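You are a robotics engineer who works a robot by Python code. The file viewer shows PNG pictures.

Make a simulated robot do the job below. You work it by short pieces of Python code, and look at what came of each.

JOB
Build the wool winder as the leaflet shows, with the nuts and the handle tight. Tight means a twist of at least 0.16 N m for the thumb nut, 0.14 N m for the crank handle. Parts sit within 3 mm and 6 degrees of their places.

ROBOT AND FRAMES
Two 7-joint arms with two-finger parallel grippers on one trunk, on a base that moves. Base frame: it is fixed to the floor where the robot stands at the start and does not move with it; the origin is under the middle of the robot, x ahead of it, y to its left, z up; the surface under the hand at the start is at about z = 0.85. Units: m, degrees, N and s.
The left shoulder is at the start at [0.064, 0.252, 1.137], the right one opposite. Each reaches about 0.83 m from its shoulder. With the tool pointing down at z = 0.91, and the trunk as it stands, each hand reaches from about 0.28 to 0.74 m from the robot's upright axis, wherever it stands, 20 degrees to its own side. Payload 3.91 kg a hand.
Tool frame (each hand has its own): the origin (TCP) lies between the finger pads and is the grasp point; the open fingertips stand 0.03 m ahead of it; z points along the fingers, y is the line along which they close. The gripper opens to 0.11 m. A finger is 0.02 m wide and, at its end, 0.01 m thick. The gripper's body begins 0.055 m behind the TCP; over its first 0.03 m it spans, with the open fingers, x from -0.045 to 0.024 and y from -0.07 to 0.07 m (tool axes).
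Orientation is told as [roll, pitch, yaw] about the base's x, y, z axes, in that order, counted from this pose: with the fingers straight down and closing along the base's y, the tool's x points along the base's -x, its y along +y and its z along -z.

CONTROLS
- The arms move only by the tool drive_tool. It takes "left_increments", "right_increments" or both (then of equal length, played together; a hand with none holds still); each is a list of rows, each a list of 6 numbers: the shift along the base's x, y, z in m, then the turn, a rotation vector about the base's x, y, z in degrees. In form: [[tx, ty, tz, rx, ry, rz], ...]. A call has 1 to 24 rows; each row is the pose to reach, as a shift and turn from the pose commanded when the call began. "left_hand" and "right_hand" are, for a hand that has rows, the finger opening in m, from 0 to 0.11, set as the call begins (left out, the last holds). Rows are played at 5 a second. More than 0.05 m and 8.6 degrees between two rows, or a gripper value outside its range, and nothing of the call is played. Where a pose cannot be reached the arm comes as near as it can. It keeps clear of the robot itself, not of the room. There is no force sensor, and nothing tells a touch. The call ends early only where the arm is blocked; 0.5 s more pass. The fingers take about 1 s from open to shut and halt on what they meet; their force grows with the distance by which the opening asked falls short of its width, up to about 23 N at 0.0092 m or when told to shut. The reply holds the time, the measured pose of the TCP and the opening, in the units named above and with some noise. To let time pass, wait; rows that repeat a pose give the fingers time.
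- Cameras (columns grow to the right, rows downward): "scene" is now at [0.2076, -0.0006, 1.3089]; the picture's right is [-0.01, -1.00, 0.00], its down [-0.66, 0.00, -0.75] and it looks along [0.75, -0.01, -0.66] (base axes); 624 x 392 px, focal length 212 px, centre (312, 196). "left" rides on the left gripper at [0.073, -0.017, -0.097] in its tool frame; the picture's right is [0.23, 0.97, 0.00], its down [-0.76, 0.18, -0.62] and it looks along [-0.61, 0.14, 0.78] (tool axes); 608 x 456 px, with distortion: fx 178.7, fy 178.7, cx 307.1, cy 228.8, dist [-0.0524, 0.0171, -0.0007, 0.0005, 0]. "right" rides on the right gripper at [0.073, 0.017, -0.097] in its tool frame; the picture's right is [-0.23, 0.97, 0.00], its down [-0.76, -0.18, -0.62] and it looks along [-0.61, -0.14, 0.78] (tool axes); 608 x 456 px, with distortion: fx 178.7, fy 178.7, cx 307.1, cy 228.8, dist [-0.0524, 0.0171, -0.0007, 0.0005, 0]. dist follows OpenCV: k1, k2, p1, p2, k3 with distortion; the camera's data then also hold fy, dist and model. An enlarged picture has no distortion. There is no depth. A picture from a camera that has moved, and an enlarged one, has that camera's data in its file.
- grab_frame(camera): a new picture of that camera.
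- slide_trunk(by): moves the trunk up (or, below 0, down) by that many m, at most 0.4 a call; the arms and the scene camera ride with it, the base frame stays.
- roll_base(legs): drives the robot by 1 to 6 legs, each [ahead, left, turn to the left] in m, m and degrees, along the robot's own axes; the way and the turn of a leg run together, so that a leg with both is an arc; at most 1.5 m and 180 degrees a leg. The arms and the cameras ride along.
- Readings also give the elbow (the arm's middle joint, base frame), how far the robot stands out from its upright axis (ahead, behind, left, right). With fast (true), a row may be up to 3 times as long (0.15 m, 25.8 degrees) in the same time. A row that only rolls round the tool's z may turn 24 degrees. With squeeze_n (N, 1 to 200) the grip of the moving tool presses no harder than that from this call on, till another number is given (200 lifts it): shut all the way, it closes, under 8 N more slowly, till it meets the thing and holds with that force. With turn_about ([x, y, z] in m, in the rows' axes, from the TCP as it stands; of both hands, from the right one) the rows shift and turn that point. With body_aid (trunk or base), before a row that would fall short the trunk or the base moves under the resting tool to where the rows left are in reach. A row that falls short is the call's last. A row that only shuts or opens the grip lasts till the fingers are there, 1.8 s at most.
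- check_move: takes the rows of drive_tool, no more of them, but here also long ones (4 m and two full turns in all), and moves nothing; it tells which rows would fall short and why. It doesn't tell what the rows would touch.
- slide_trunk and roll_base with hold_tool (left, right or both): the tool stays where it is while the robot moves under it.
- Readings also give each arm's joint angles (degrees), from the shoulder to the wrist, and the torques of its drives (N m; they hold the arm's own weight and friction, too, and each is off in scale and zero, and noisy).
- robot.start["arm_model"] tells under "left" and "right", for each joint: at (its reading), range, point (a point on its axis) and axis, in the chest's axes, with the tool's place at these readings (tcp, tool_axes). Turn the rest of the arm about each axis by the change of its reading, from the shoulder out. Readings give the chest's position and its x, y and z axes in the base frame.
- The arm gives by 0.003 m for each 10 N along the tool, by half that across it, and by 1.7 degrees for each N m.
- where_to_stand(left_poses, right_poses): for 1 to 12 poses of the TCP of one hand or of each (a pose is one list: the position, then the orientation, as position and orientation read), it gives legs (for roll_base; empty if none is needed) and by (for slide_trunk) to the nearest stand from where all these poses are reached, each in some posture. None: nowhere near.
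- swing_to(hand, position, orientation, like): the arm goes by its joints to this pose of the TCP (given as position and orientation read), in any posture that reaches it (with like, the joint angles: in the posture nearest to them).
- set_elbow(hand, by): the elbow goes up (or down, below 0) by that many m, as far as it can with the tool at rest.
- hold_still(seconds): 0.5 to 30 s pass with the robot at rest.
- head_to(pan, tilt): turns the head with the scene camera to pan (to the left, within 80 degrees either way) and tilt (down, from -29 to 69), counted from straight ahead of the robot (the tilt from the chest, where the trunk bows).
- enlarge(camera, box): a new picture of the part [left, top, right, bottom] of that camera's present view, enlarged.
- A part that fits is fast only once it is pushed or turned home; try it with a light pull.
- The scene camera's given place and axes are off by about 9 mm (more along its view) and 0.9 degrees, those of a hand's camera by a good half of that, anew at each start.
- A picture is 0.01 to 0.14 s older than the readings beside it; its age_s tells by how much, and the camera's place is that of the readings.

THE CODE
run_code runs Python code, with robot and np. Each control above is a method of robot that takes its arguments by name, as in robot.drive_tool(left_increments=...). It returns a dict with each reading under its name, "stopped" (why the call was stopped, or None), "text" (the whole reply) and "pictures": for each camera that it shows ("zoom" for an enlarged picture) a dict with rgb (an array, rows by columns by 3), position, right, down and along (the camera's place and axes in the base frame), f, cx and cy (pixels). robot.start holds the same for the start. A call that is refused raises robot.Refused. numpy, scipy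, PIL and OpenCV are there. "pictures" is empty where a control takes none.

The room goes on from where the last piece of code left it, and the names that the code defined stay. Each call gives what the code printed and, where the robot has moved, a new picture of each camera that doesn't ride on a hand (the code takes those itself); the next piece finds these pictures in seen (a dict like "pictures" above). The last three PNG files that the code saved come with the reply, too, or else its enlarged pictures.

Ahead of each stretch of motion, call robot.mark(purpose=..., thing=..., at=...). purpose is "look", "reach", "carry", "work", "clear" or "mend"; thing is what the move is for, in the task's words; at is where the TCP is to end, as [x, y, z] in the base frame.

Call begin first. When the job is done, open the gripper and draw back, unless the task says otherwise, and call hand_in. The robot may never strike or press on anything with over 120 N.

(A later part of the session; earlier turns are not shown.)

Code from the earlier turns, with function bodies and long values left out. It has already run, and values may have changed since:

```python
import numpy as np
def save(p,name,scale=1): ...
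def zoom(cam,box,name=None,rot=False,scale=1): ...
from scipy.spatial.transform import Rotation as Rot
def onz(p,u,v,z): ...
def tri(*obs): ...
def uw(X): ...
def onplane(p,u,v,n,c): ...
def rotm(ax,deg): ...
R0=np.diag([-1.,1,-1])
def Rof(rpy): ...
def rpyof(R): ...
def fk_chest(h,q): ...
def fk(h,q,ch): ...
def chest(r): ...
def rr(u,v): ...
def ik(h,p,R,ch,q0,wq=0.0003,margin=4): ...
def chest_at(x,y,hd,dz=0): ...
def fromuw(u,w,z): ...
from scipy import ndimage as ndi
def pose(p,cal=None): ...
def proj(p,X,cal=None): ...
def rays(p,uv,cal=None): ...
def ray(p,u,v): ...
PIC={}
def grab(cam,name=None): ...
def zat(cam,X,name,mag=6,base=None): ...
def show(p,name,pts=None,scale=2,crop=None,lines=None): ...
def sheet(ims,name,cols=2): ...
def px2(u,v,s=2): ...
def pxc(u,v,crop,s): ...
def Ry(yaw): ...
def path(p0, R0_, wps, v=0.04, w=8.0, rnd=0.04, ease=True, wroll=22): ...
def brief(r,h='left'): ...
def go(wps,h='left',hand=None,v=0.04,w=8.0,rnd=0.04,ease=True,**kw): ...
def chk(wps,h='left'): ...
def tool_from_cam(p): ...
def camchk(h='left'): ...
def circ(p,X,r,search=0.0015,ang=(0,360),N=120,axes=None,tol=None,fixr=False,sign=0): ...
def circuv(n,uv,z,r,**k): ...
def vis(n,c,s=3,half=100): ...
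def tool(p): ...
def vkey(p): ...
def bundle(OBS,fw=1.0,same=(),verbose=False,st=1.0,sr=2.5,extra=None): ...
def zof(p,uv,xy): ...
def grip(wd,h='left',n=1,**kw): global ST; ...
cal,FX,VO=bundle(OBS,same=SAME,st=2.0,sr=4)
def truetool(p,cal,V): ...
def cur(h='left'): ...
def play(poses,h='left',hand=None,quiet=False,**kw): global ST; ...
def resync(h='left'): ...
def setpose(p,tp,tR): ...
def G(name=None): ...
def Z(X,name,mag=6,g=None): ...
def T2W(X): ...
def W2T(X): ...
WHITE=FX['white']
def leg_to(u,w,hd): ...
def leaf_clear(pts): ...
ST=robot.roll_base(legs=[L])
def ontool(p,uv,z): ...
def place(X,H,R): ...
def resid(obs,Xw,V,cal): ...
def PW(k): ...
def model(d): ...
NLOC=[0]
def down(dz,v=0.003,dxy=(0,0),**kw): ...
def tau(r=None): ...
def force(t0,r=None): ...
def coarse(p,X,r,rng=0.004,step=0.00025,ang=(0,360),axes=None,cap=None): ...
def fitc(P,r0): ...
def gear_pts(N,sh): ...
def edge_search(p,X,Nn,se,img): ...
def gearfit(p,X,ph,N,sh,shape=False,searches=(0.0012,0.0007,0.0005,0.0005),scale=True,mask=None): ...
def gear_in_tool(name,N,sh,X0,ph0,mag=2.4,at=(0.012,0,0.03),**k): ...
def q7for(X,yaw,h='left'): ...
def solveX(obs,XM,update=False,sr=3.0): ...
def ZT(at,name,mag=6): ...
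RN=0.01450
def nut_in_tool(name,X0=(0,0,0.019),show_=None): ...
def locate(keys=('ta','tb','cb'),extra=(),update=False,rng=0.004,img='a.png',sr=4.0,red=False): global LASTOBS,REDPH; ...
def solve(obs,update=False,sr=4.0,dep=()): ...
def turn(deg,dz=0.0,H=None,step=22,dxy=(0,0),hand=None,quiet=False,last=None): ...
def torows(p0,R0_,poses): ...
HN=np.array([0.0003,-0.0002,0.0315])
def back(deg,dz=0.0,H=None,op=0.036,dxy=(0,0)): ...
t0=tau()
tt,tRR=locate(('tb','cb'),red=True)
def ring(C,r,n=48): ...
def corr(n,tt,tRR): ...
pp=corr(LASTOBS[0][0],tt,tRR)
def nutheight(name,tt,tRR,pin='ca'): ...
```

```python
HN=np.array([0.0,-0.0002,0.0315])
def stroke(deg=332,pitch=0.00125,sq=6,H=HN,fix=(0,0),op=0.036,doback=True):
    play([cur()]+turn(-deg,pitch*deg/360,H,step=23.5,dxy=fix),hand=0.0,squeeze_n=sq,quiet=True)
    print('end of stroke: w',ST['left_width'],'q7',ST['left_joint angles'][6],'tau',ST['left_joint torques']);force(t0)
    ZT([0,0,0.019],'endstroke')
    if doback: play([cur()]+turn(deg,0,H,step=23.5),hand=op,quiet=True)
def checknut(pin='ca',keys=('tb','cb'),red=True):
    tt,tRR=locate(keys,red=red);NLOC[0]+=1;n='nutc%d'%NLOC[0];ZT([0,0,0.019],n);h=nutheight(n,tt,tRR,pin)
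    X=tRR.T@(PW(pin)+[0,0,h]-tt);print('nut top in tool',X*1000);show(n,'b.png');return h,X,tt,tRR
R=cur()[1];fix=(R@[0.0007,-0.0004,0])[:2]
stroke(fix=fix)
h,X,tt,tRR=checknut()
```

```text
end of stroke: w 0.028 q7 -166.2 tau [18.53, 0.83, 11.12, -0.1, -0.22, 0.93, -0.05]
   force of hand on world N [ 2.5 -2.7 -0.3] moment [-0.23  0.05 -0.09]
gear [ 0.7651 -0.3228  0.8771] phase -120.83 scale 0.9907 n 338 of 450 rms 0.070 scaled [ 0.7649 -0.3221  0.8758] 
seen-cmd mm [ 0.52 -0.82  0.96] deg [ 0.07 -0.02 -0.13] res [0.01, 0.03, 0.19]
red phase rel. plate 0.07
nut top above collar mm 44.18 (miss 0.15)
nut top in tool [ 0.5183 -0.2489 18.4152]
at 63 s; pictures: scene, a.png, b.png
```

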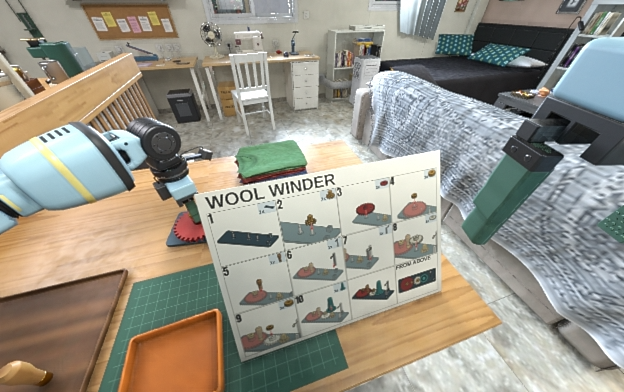

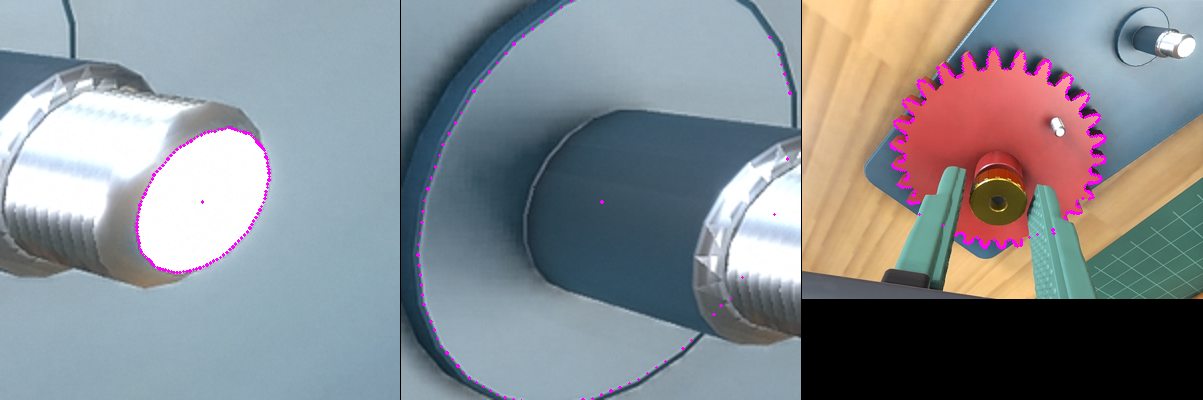

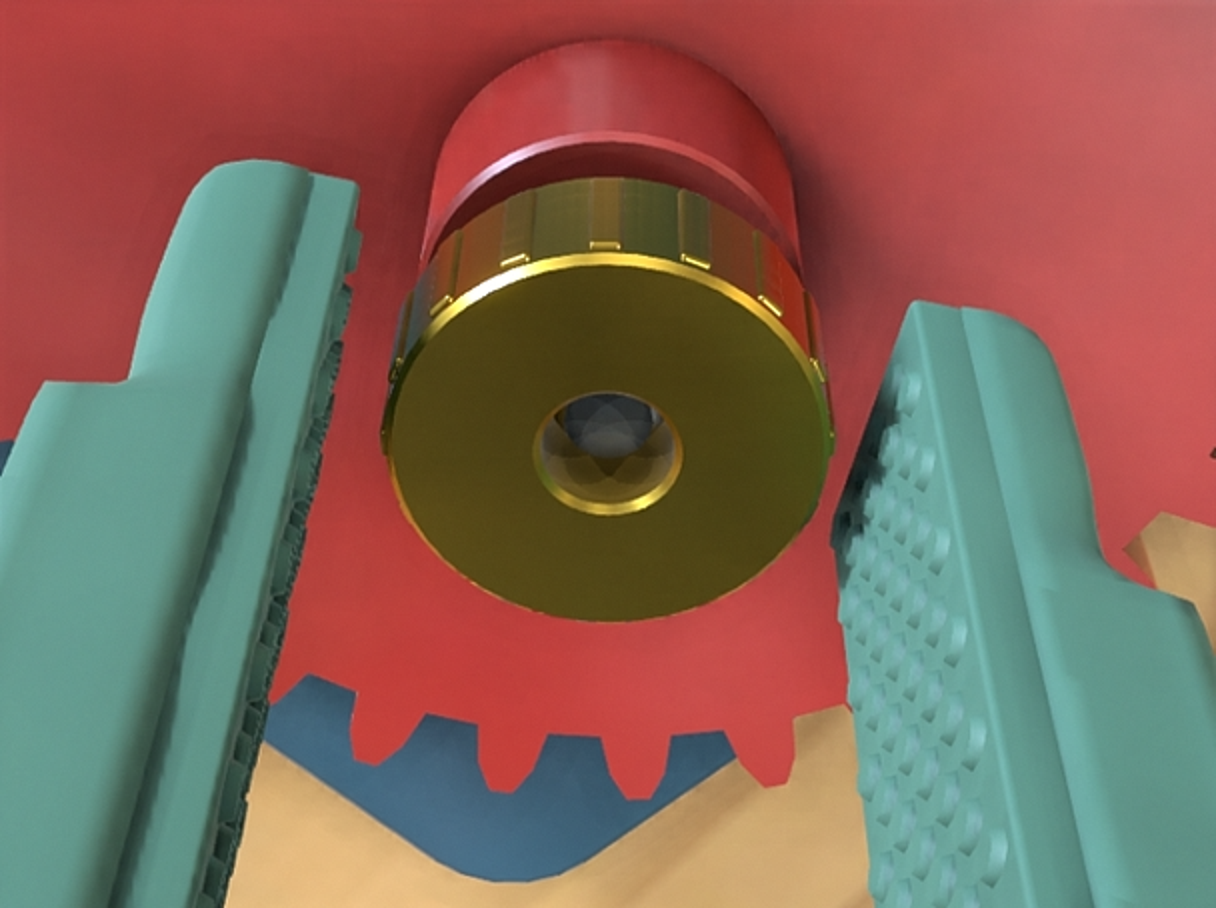

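```python
for i in range(2):
    h0=h
    stroke(fix=(-0.0002,0.0003) if i==0 else (0,0))
    h,X,tt,tRR=checknut()
    if h0-h<0.0008: break
```

```text
end of stroke: w 0.0278 q7 -166.3 tau [17.99, 0.61, 10.52, 0.32, 0.03, 0.19, -0.02]
   force of hand on world N [-0.2 -0.9  0. ] moment [ 0.04 -0.01 -0.06]
gear [ 0.7644 -0.3226  0.8771] phase -120.34 scale 0.9881 n 331 of 450 rms 0.076 scaled [ 0.7642 -0.3216  0.8754] 
seen-cmd mm [ 1.18 -1.16  1.37] deg [ 0.07 -0.01 -0.51] res [0.0, 0.05, 0.28]
red phase rel. plate 0.19
nut top above collar mm 43.25 (miss 0.27)
nut top in tool [ 0.4617  0.2005 18.5942]
end of stroke: w 0.028 q7 -166.1 tau [17.41, 1.13, 10.04, 0.68, 0.27, -0.48, -0.05]
   force of hand on world N [-2.5  1.9  0.5] moment [ 0.08 -0.03 -0.09]
gear [ 0.7649 -0.3223  0.8771] phase -120.86 scale 0.9872 n 330 of 450 rms 0.093 scaled [ 0.7647 -0.3213  0.8753] 
seen-cmd mm [ 0.78 -1.52  1.47] deg [-0.06  0.05 -0.09] res [0.03, 0.02, 0.13]
red phase rel. plate 0.09
nut top above collar mm 41.77 (miss 0.31)
nut top in tool [ 0.0769 -0.2263 19.0285]
at 80 s; pictures: scene, a.png, b.png
```

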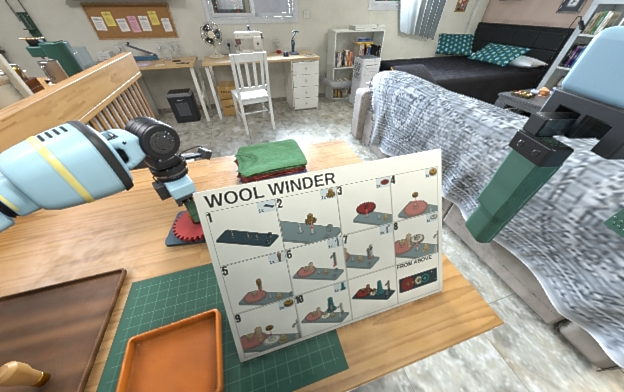

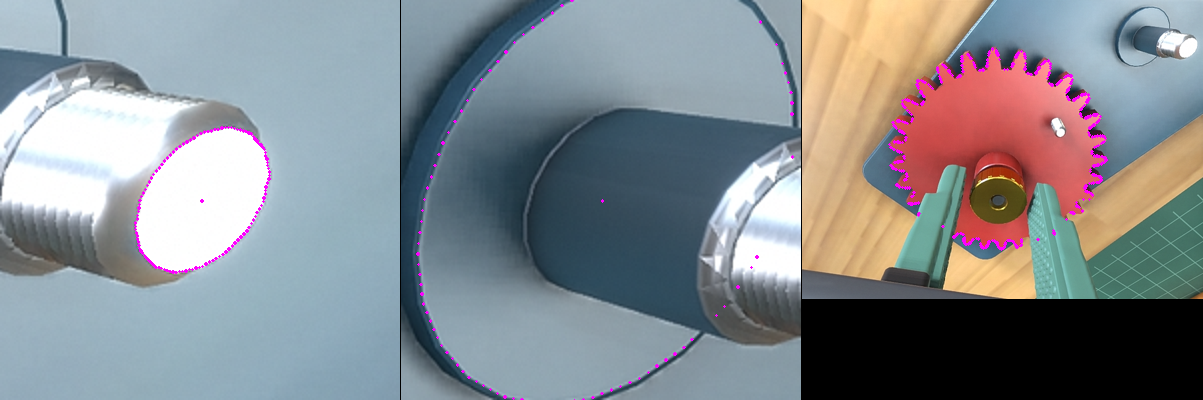

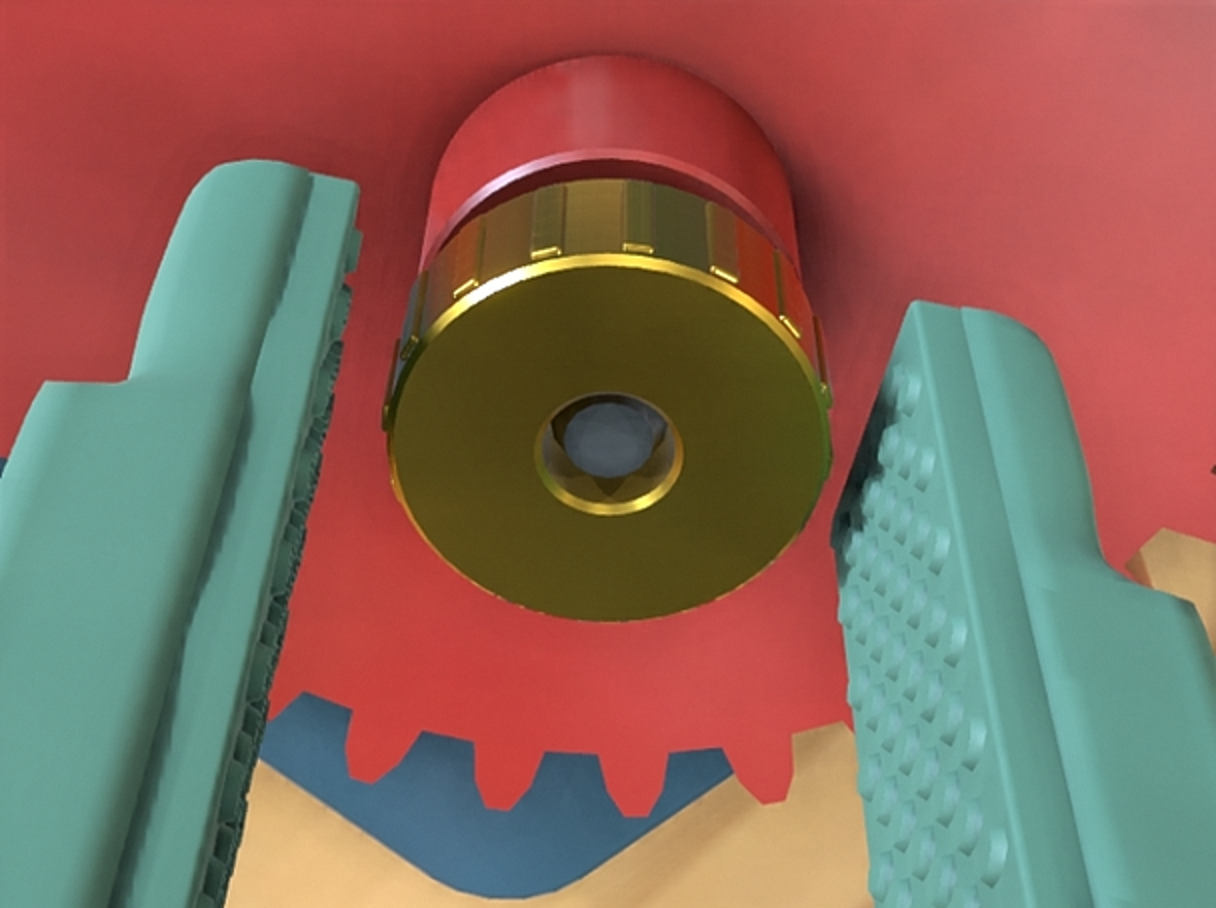

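```python
def ribs(name,z=0.024,x0=(0.0002,-0.0002)):
    p=PIC[name];img=p['rgb'].astype(float).mean(2);a=np.radians(np.arange(-70,70,0.25));out=[]
    for zz in np.linspace(z-0.003,z+0.003,12):
        X=np.c_[x0[0]+0.0147*np.cos(a),x0[1]+0.0147*np.sin(a),0*a+zz]@R0.T;uv=proj(p,X);out.append(ndi.map_coordinates(img,[uv[:,1],uv[:,0]],order=1))
    return np.array(out)
def part(deg,sq=6,close=False,H=HN,pitch=0.00125,name=None,step=23.5):
    play(([cur()] if close else [])+turn(-deg,pitch*deg/360,H,step=step),hand=0.0,squeeze_n=sq,quiet=True)
    print('w',ST['left_width'],'q7',ST['left_joint angles'][6],'yaw-cmd',round((ST['left_orientation'][2]-rpyof(cur()[1])[2]+180)%360-180,2),'tau',ST['left_joint torques']);force(t0)
    if name: ZT([0,0,0.019],name)
part(166,close=True,name='e1')
if abs(tau()[6])<0.13: part(166,name='e2');sheet([show('e1',None,scale=1),show('e2',None,scale=1)],'b.png')
else: show('e1','b.png')
show(G(),'a.png')
```

```text
w 0.0286 q7 -0.2 yaw-cmd -0.5 tau [17.09, 1.1, 9.09, -0.04, 0.0, -0.19, 0.05]
   force of hand on world N [-0.2  0.5 -2.1] moment [0.16 0.04 0.01]
w 0.0281 q7 -166.0 yaw-cmd -0.2 tau [18.19, 0.67, 10.21, 0.16, -0.06, -0.02, -0.13]
   force of hand on world N [ 0.2 -0.3  0.2] moment [ 0.16  0.02 -0.17]
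at 86 s; pictures: scene, b.png, a.png
```

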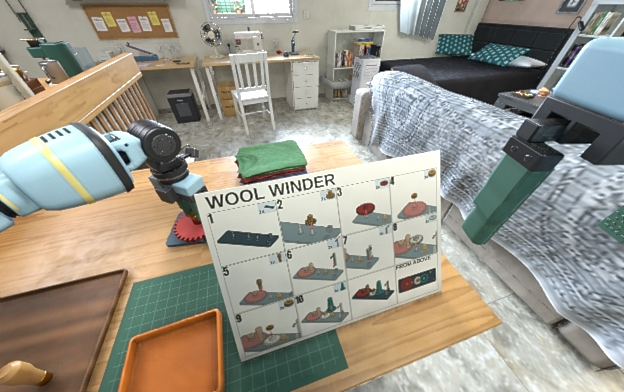

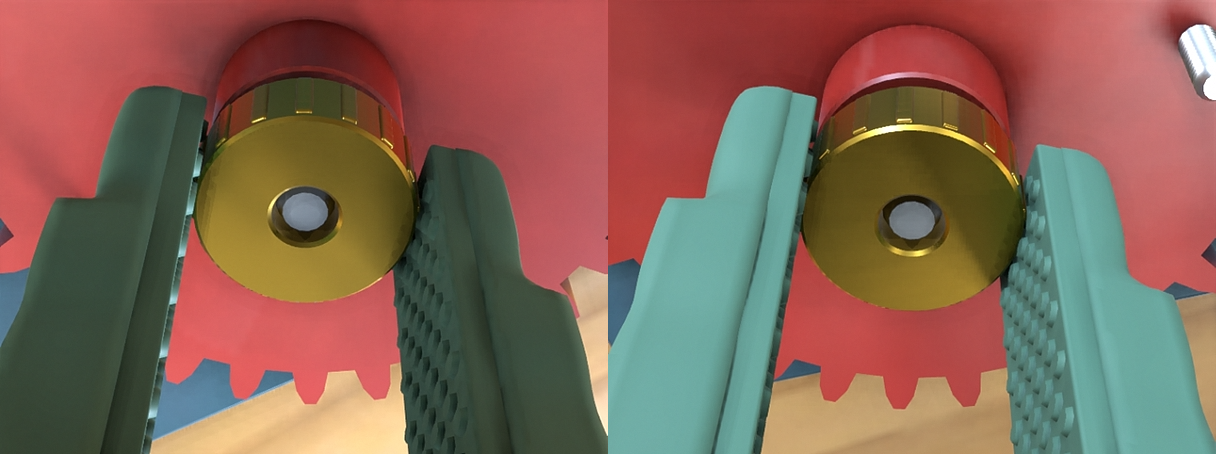

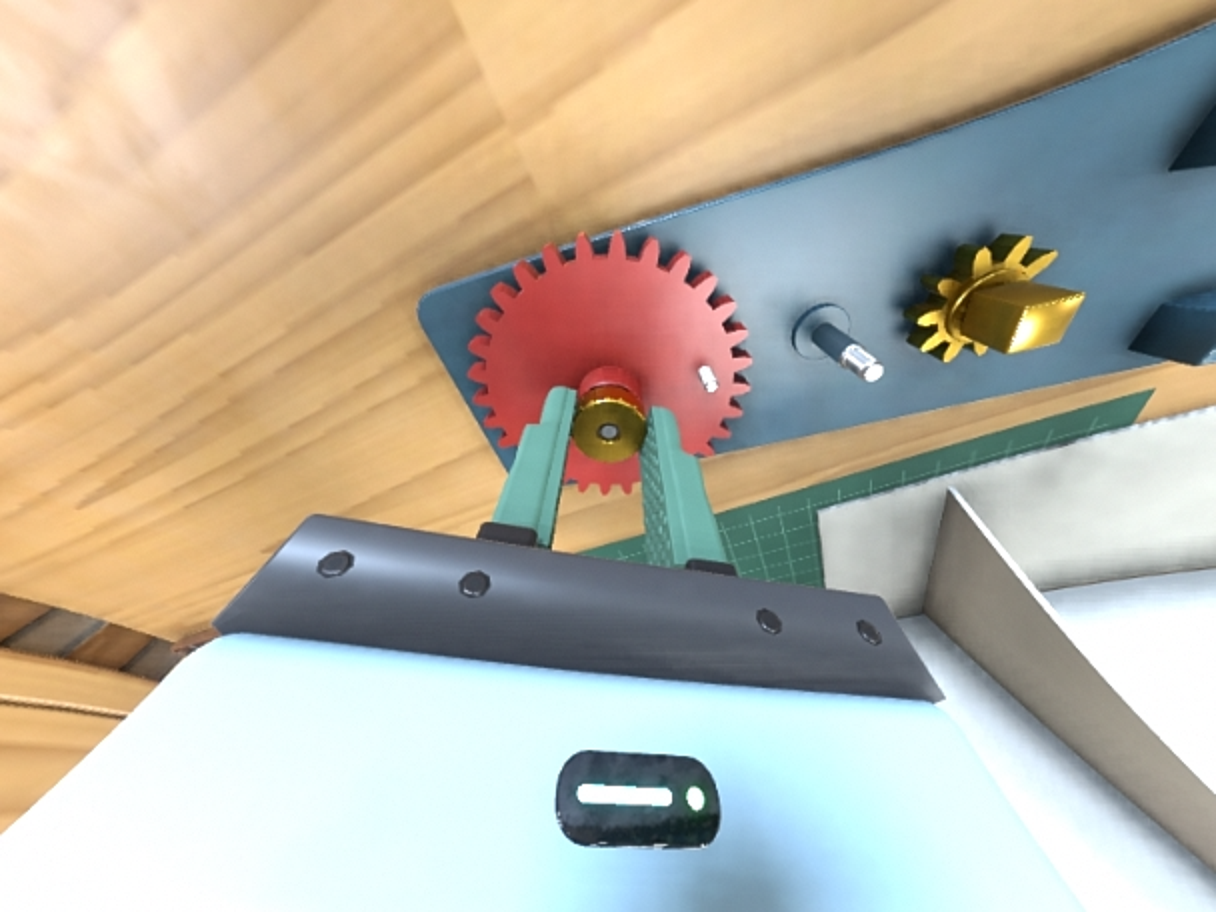

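```python
h,X,tt,tRR=checknut()
def tau7(n=3):
    global ST
    v=[tau()[6]]
    for i in range(n):
        ST=robot.hold_still(seconds=0.5);v.append(tau()[6])
    print('tau7',v,round(np.mean(v),3));return np.mean(v)
play([cur()]+turn(120,0,HN,step=23.5),hand=0.036,quiet=True);t0=tau();print(t0,ST['left_joint angles'])
play([cur()],hand=0.0,squeeze_n=200);ZT([0,0,0.019],'e0')
part(12,sq=200,name='e1',step=6)
sheet([show('e0',None,scale=1),show('e1',None,scale=1)],'c.png')
```

```text
gear [ 0.7657 -0.3229  0.8771] phase -121.57 scale 0.9908 n 302 of 450 rms 0.088 scaled [ 0.7653 -0.3223  0.8758] 
seen-cmd mm [ 0.23 -0.96  1.02] deg [ 0.12 -0.05  0.35] res [0.04, 0.03, 0.2]
red phase rel. plate -0.18
nut top above collar mm 41.09 (miss 0.12)
nut top in tool [ 0.8769 -0.3248 18.1003]
[17.93  0.36 10.44 -0.03  0.1  -0.07  0.03] [113.5, 44.2, -89.0, 79.4, 88.1, -88.5, -45.9]
t 88.5 stopped None | pos [0.7667, -0.3221, 0.9263] rpy [-0.1, 0.0, -120.2] w 0.028 
   q [113.5, 44.2, -88.9, 79.4, 88.1, -88.6, -46.3] tau [19.14, 0.89, 10.76, 0.09, -0.07, 0.3, -0.06] elbow [0.6271 0.1903 1.1254] chest z 1.1471
   read-cmd mm [ 1.9 -0.4  1. ]
w 0.0278 q7 -57.6 yaw-cmd 0.4 tau [18.17, 0.69, 10.47, 0.48, -0.11, 0.14, -0.4]
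   force of hand on world N [ 0.4  0.6 -0.1] moment [-0.23 -0.16 -0.43]
at 89 s; pictures: scene, a.png, b.png, c.png
```

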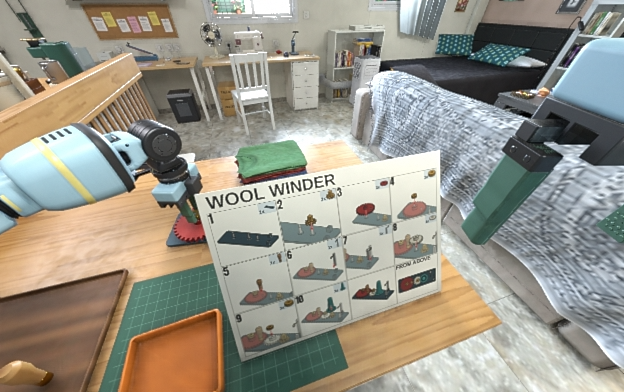

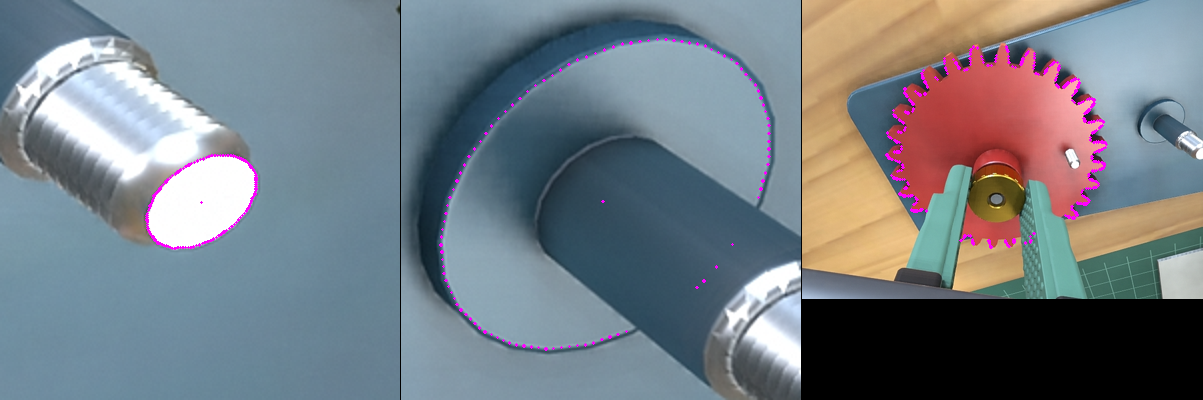

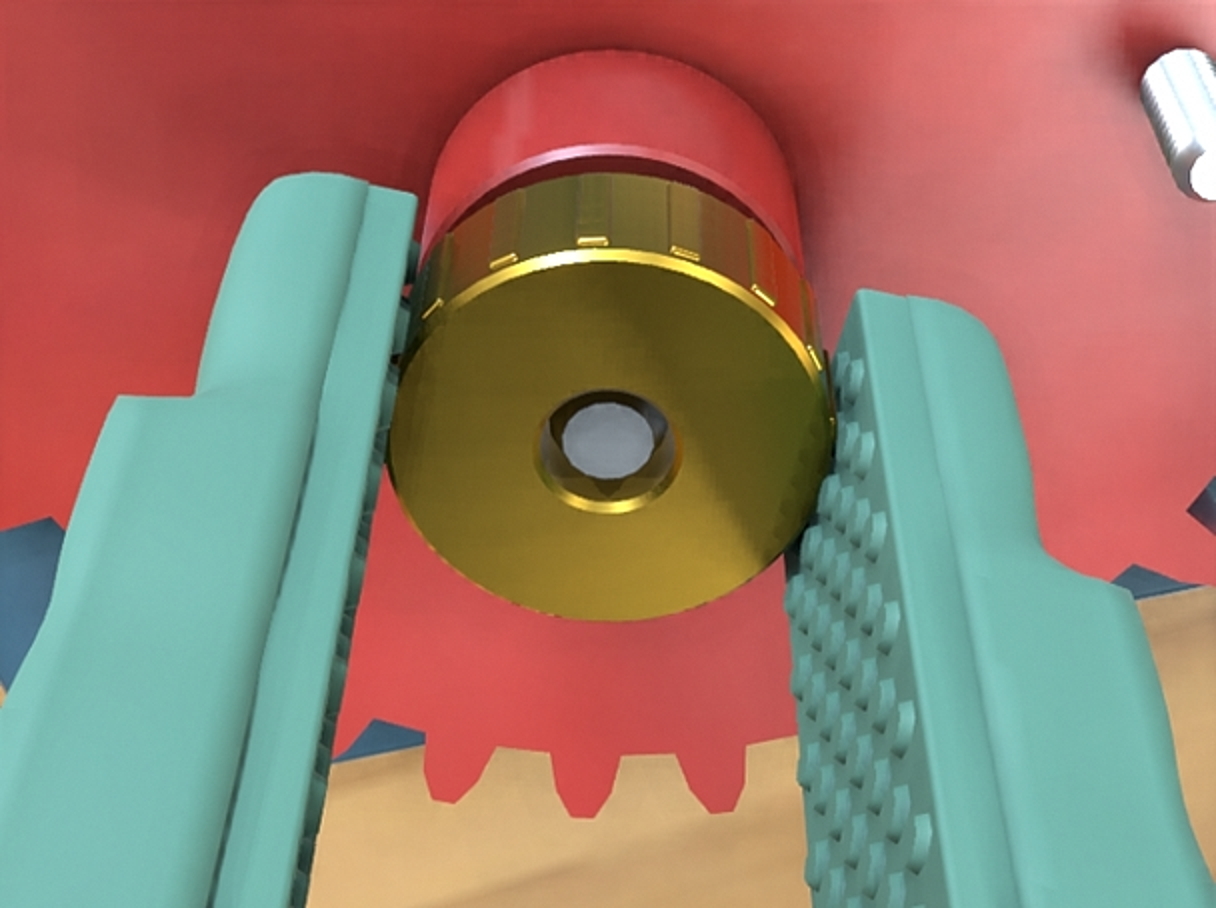

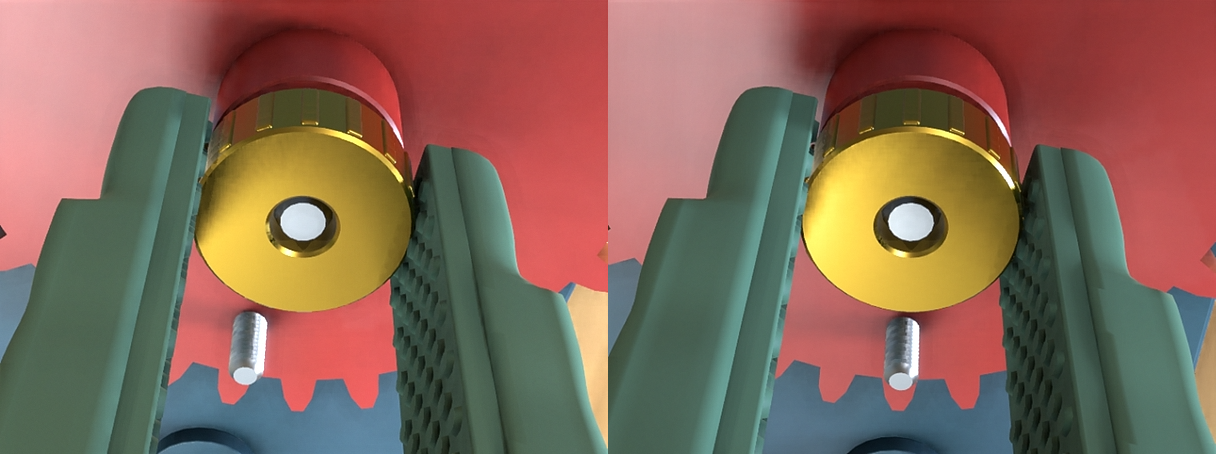

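```python
tau7(1)
for n in ['e0','e1']:
    q=ontool(n,(245,375) if n=='e0' else (293,381),0.0181+0.041-0.0255);print(q,np.degrees(np.arctan2(q[1],q[0])))
show(G(),'a.png')
```

```text
tau7 [np.float64(-0.4), np.float64(-0.35)] -0.375
[-0.0406 -0.001   0.0336] -178.64733121360047
[-0.0401  0.007   0.0336] 170.0983173801601
at 90 s; pictures: scene, a.png
```

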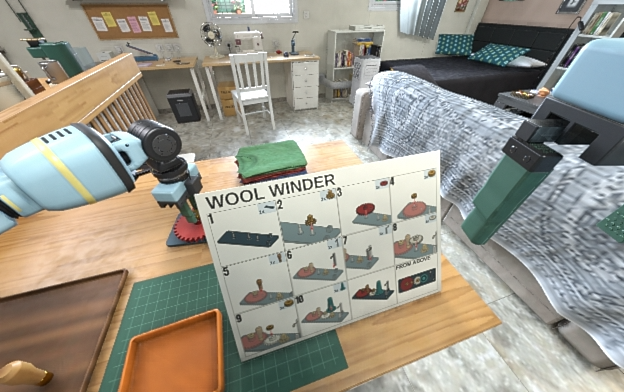

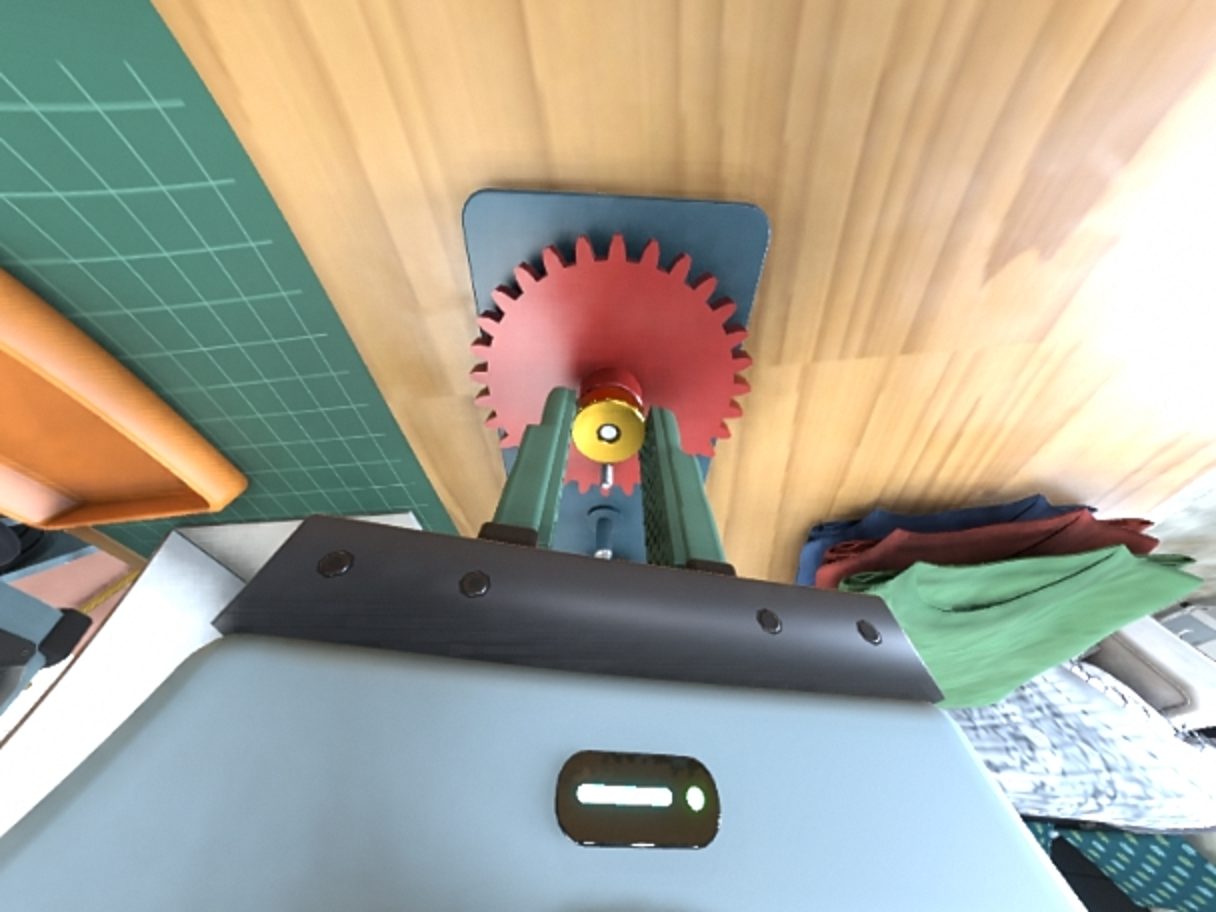

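```python
Xb=onz(PIC['g5'],*px2(966,410),0.857);print('base',Xb)
Xt,e=tri((PIC['g10'],*px2(420,8)),(PIC['g5'],*px2(1040,453)));print(Xt,e)
print(zof('g5',px2(1040,453),Xb))
p=zat('scene',(40,370),'hS');show('hS','a.png')
HANDLE=Xb
chk([(cur()[0]+[0,0,0.06],cur()[1]),([0.68,-0.17,1.0],Ry(-20)),([Xb[0],Xb[1],0.99],Ry(86)),([Xb[0],Xb[1],0.92],Ry(86))])
print(q7for([Xb[0],Xb[1],0.93],86))
```

```text
base [ 0.597  -0.0158  0.857 ]
[ 0.597  -0.0175  0.921 ] [2.0, 2.0]
(np.float64(0.9209579982940216), np.float64(0.002377033411026072))
every row is in reach
(array([  15.,  143.,  -47.,  140.,   56.,   -0., -168.]), np.float64(42.32))
at 90 s; pictures: scene, a.png
```

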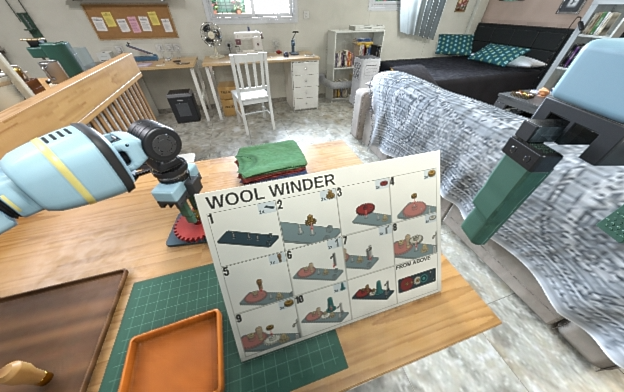

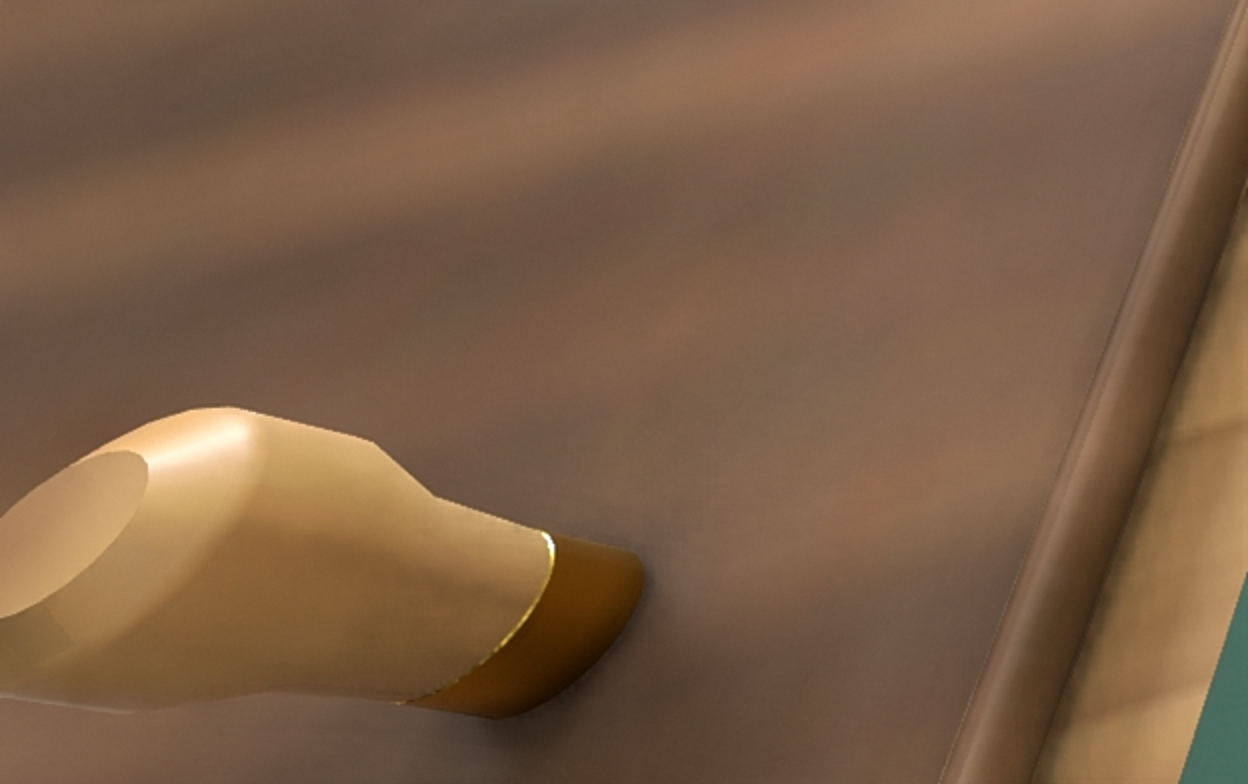

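```python
robot.mark(purpose='clear',thing='thumb nut',at=[0.765,-0.323,0.98])
play([cur()],hand=0.046,quiet=True)
robot.mark(purpose='reach',thing='crank handle',at=[Xb[0],Xb[1],0.925])
p,R=cur()
go([(p+[0,0,0.05],Ry(-110)),([0.69,-0.18,1.0],Ry(-15)),([Xb[0],Xb[1],1.0],Ry(80)),([Xb[0],Xb[1],0.972],Ry(86))],v=0.04,w=8.3)
g=G('g30');show(g,'a.png');Z([Xb[0],Xb[1],0.895],'h30',4,g);show('h30','b.png')
```

```text
t 96.7 stopped None | pos [0.5994, -0.0187, 0.973] rpy [0.0, 0.2, 85.6] w 0.046 
   q [119.5, 107.6, -86.1, 139.1, 94.5, -94.6, 155.9] tau [2.7, -0.28, 8.44, -0.5, 0.09, -0.03, -0.02] elbow [0.3507 0.4046 1.1322] chest z 1.1449
   read-cmd mm [ 2.4 -2.9  1. ]
at 97 s; pictures: scene, a.png, b.png
```

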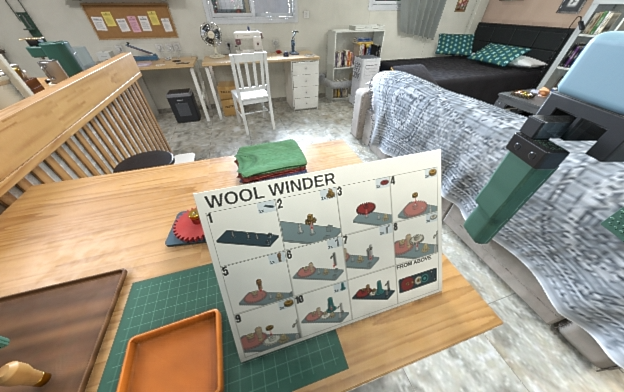

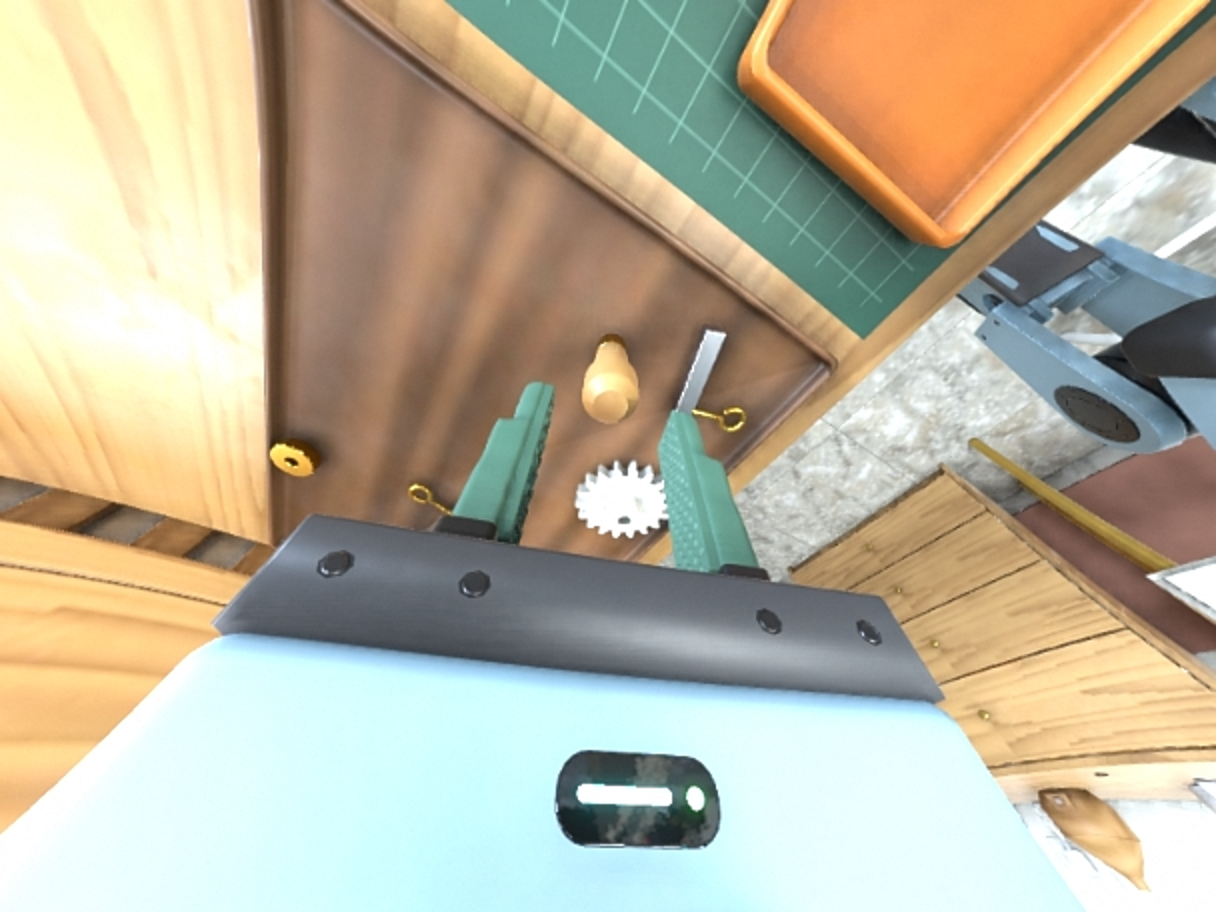

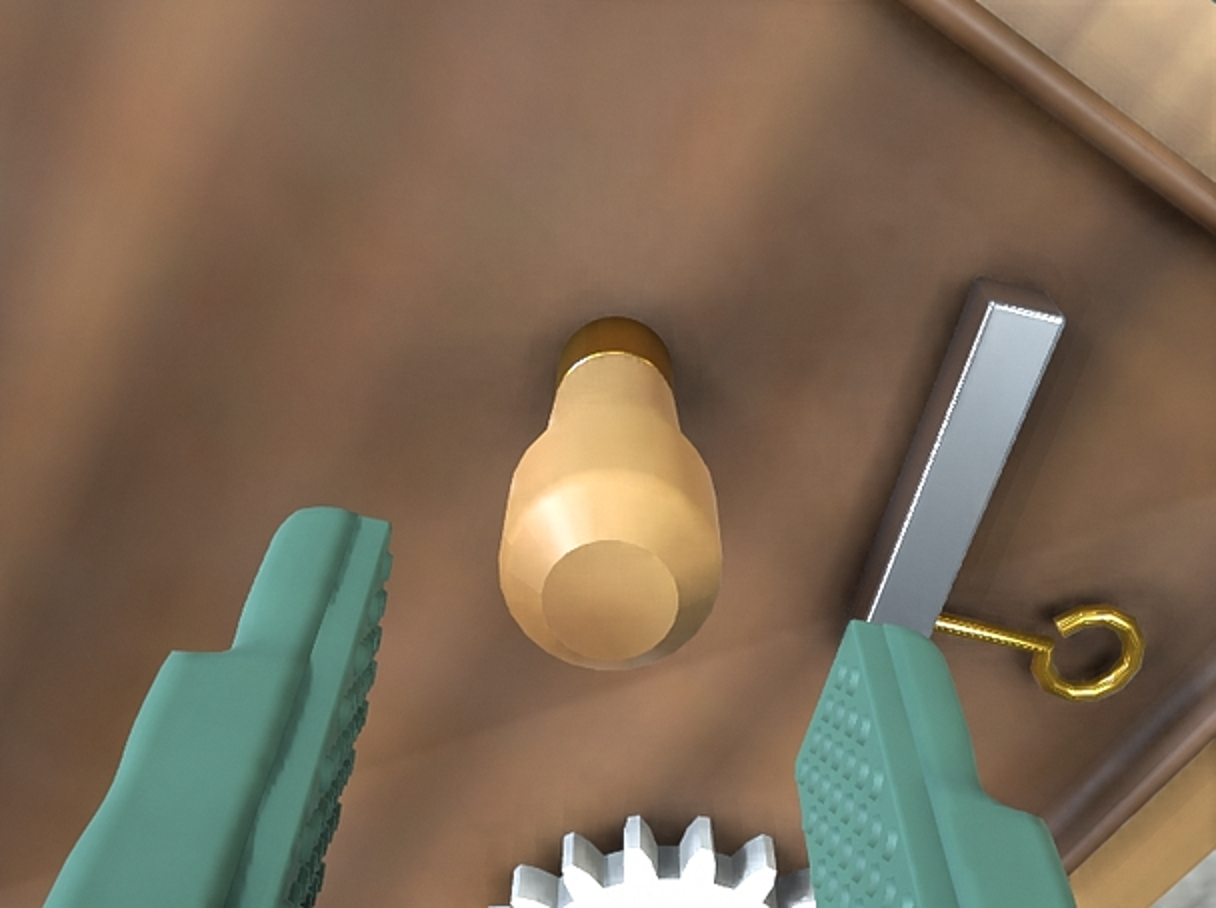

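```python
Z([Xb[0],Xb[1],0.895],'h30b',6,g);Z(WHITE,'white30',6,g);Z([0.54,-0.01,0.865],'short30',6,g)
w30=circ('white30',coarse('white30',WHITE,0.0054,0.006),0.0054,search=0.0005)
SP0=[onz(PIC['f1_0'],*px2(*uv),0.8682) for uv in [(74,42),(80,118),(536,240),(533,172)]]
print(np.array(SP0))
XM=dict(FX);XM.update({'sp%d'%k:SP0[k] for k in range(4)})
tt,tRR=solveX([('white30','white',*w30['uv']),('h30','sp0',*px2(1064,319)),('h30','sp1',*px2(991,303))],XM)
p=corr('h30b',tt,tRR);pb=corr('h30',tt,tRR)
X0=onz(pb,*px2(617,374),0.8567);cb_=circ(p,X0,0.0085,search=0.001,ang=(185,350));print('foot',cb_['X'],cb_['r'],cb_['frac'])
zt=zof(pb,px2(610,600),cb_['X'])[0];ct_=circ(p,onz(pb,*px2(610,600),zt),0.0075,search=0.001);print('top',ct_['X'],ct_['r'],ct_['frac'],zof(p,ct_['uv'],cb_['X']))
C0=cb_['X']
show(p,'a.png',pts=np.r_[cb_['pts'],ct_['pts']],lines=[proj(p,ring(C0+[0,0,z],r)) for z,r in [(0.012,0.0085),(0.045,0.013),(0.060,0.013)]])
```

```text
[[ 0.534  -0.0344  0.8682]
 [ 0.5456 -0.0358  0.8682]
 [ 0.5497  0.0281  0.8682]
 [ 0.5387  0.0284  0.8682]]
seen-cmd mm [-0.74  0.92 -1.28] deg [-0.17  0.09 -0.76] res [0.16, 0.62, 0.37]
foot [ 0.5956 -0.0132  0.8567] 0.008840269767699346 0.95
top [ 0.5957 -0.013   0.9263] 0.007825861502889983 0.9583333333333334 (np.float64(0.9268476077105073), np.float64(5.2202033606905323e-05))
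at 97 s; pictures: a.png
```

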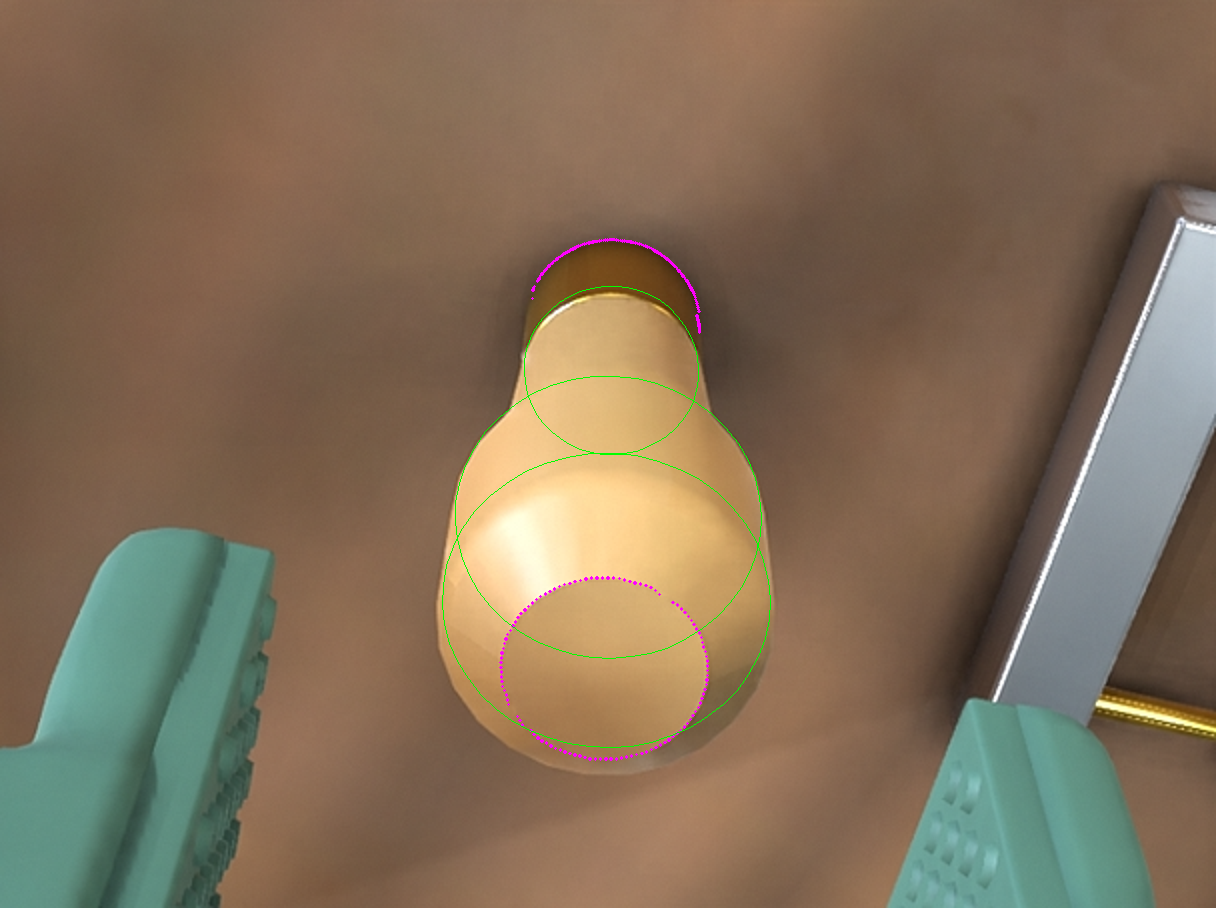

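```python
Xt_=tRR.T@(C0-tt);print(Xt_);p,R=cur()
go([(T2W(Xt_-[0,0,0.0713]),R)],v=0.02)
def handle_in_tool(name,zt=0.0013,img=None):
    p=ZT([0,0,0.03],name,4.5);X=R0@np.array([0,0,zt])
    t=circ(p,coarse(p,X,0.0078,0.004),0.0078,search=0.0005)
    b=circ(p,coarse(p,R0@np.array([0,0,zt+0.07]),0.00884,0.004,ang=(100,260)),0.00884,search=0.0005,ang=(100,260),fixr=True)
    o=pose(p)[0];Xs=o+(t['X']-o)*0.00781/t['r']
    print('top',R0@t['X'],round(t['r']*1000,3),round(t['frac'],2),'by size',R0@Xs,'foot',R0@b['X'],round(b['frac'],2))
    if img: show(p,img,pts=np.r_[t['pts'],b['pts']])
    return t,b
t_,b_=handle_in_tool('h31',img='a.png')
```

```text
[-0.0019  0.0006  0.114 ]
t 98.0 stopped None | pos [0.5988, -0.0149, 0.9294] rpy [0.1, 0.2, 85.5] w 0.046 
   q [116.4, 108.3, -93.0, 139.1, 87.5, -87.3, 155.0] tau [2.45, 0.71, 8.33, 0.19, -0.02, 0.15, -0.04] elbow [0.3462 0.4056 1.1356] chest z 1.1441
   read-cmd mm [ 2.3 -1.1  0.1]
top [0.0007 0.0007 0.0013] 7.826 0.98 by size [0.0009 0.0007 0.0011] foot [0.0007 0.0005 0.0713] 1.0
at 98 s; pictures: scene, a.png
```

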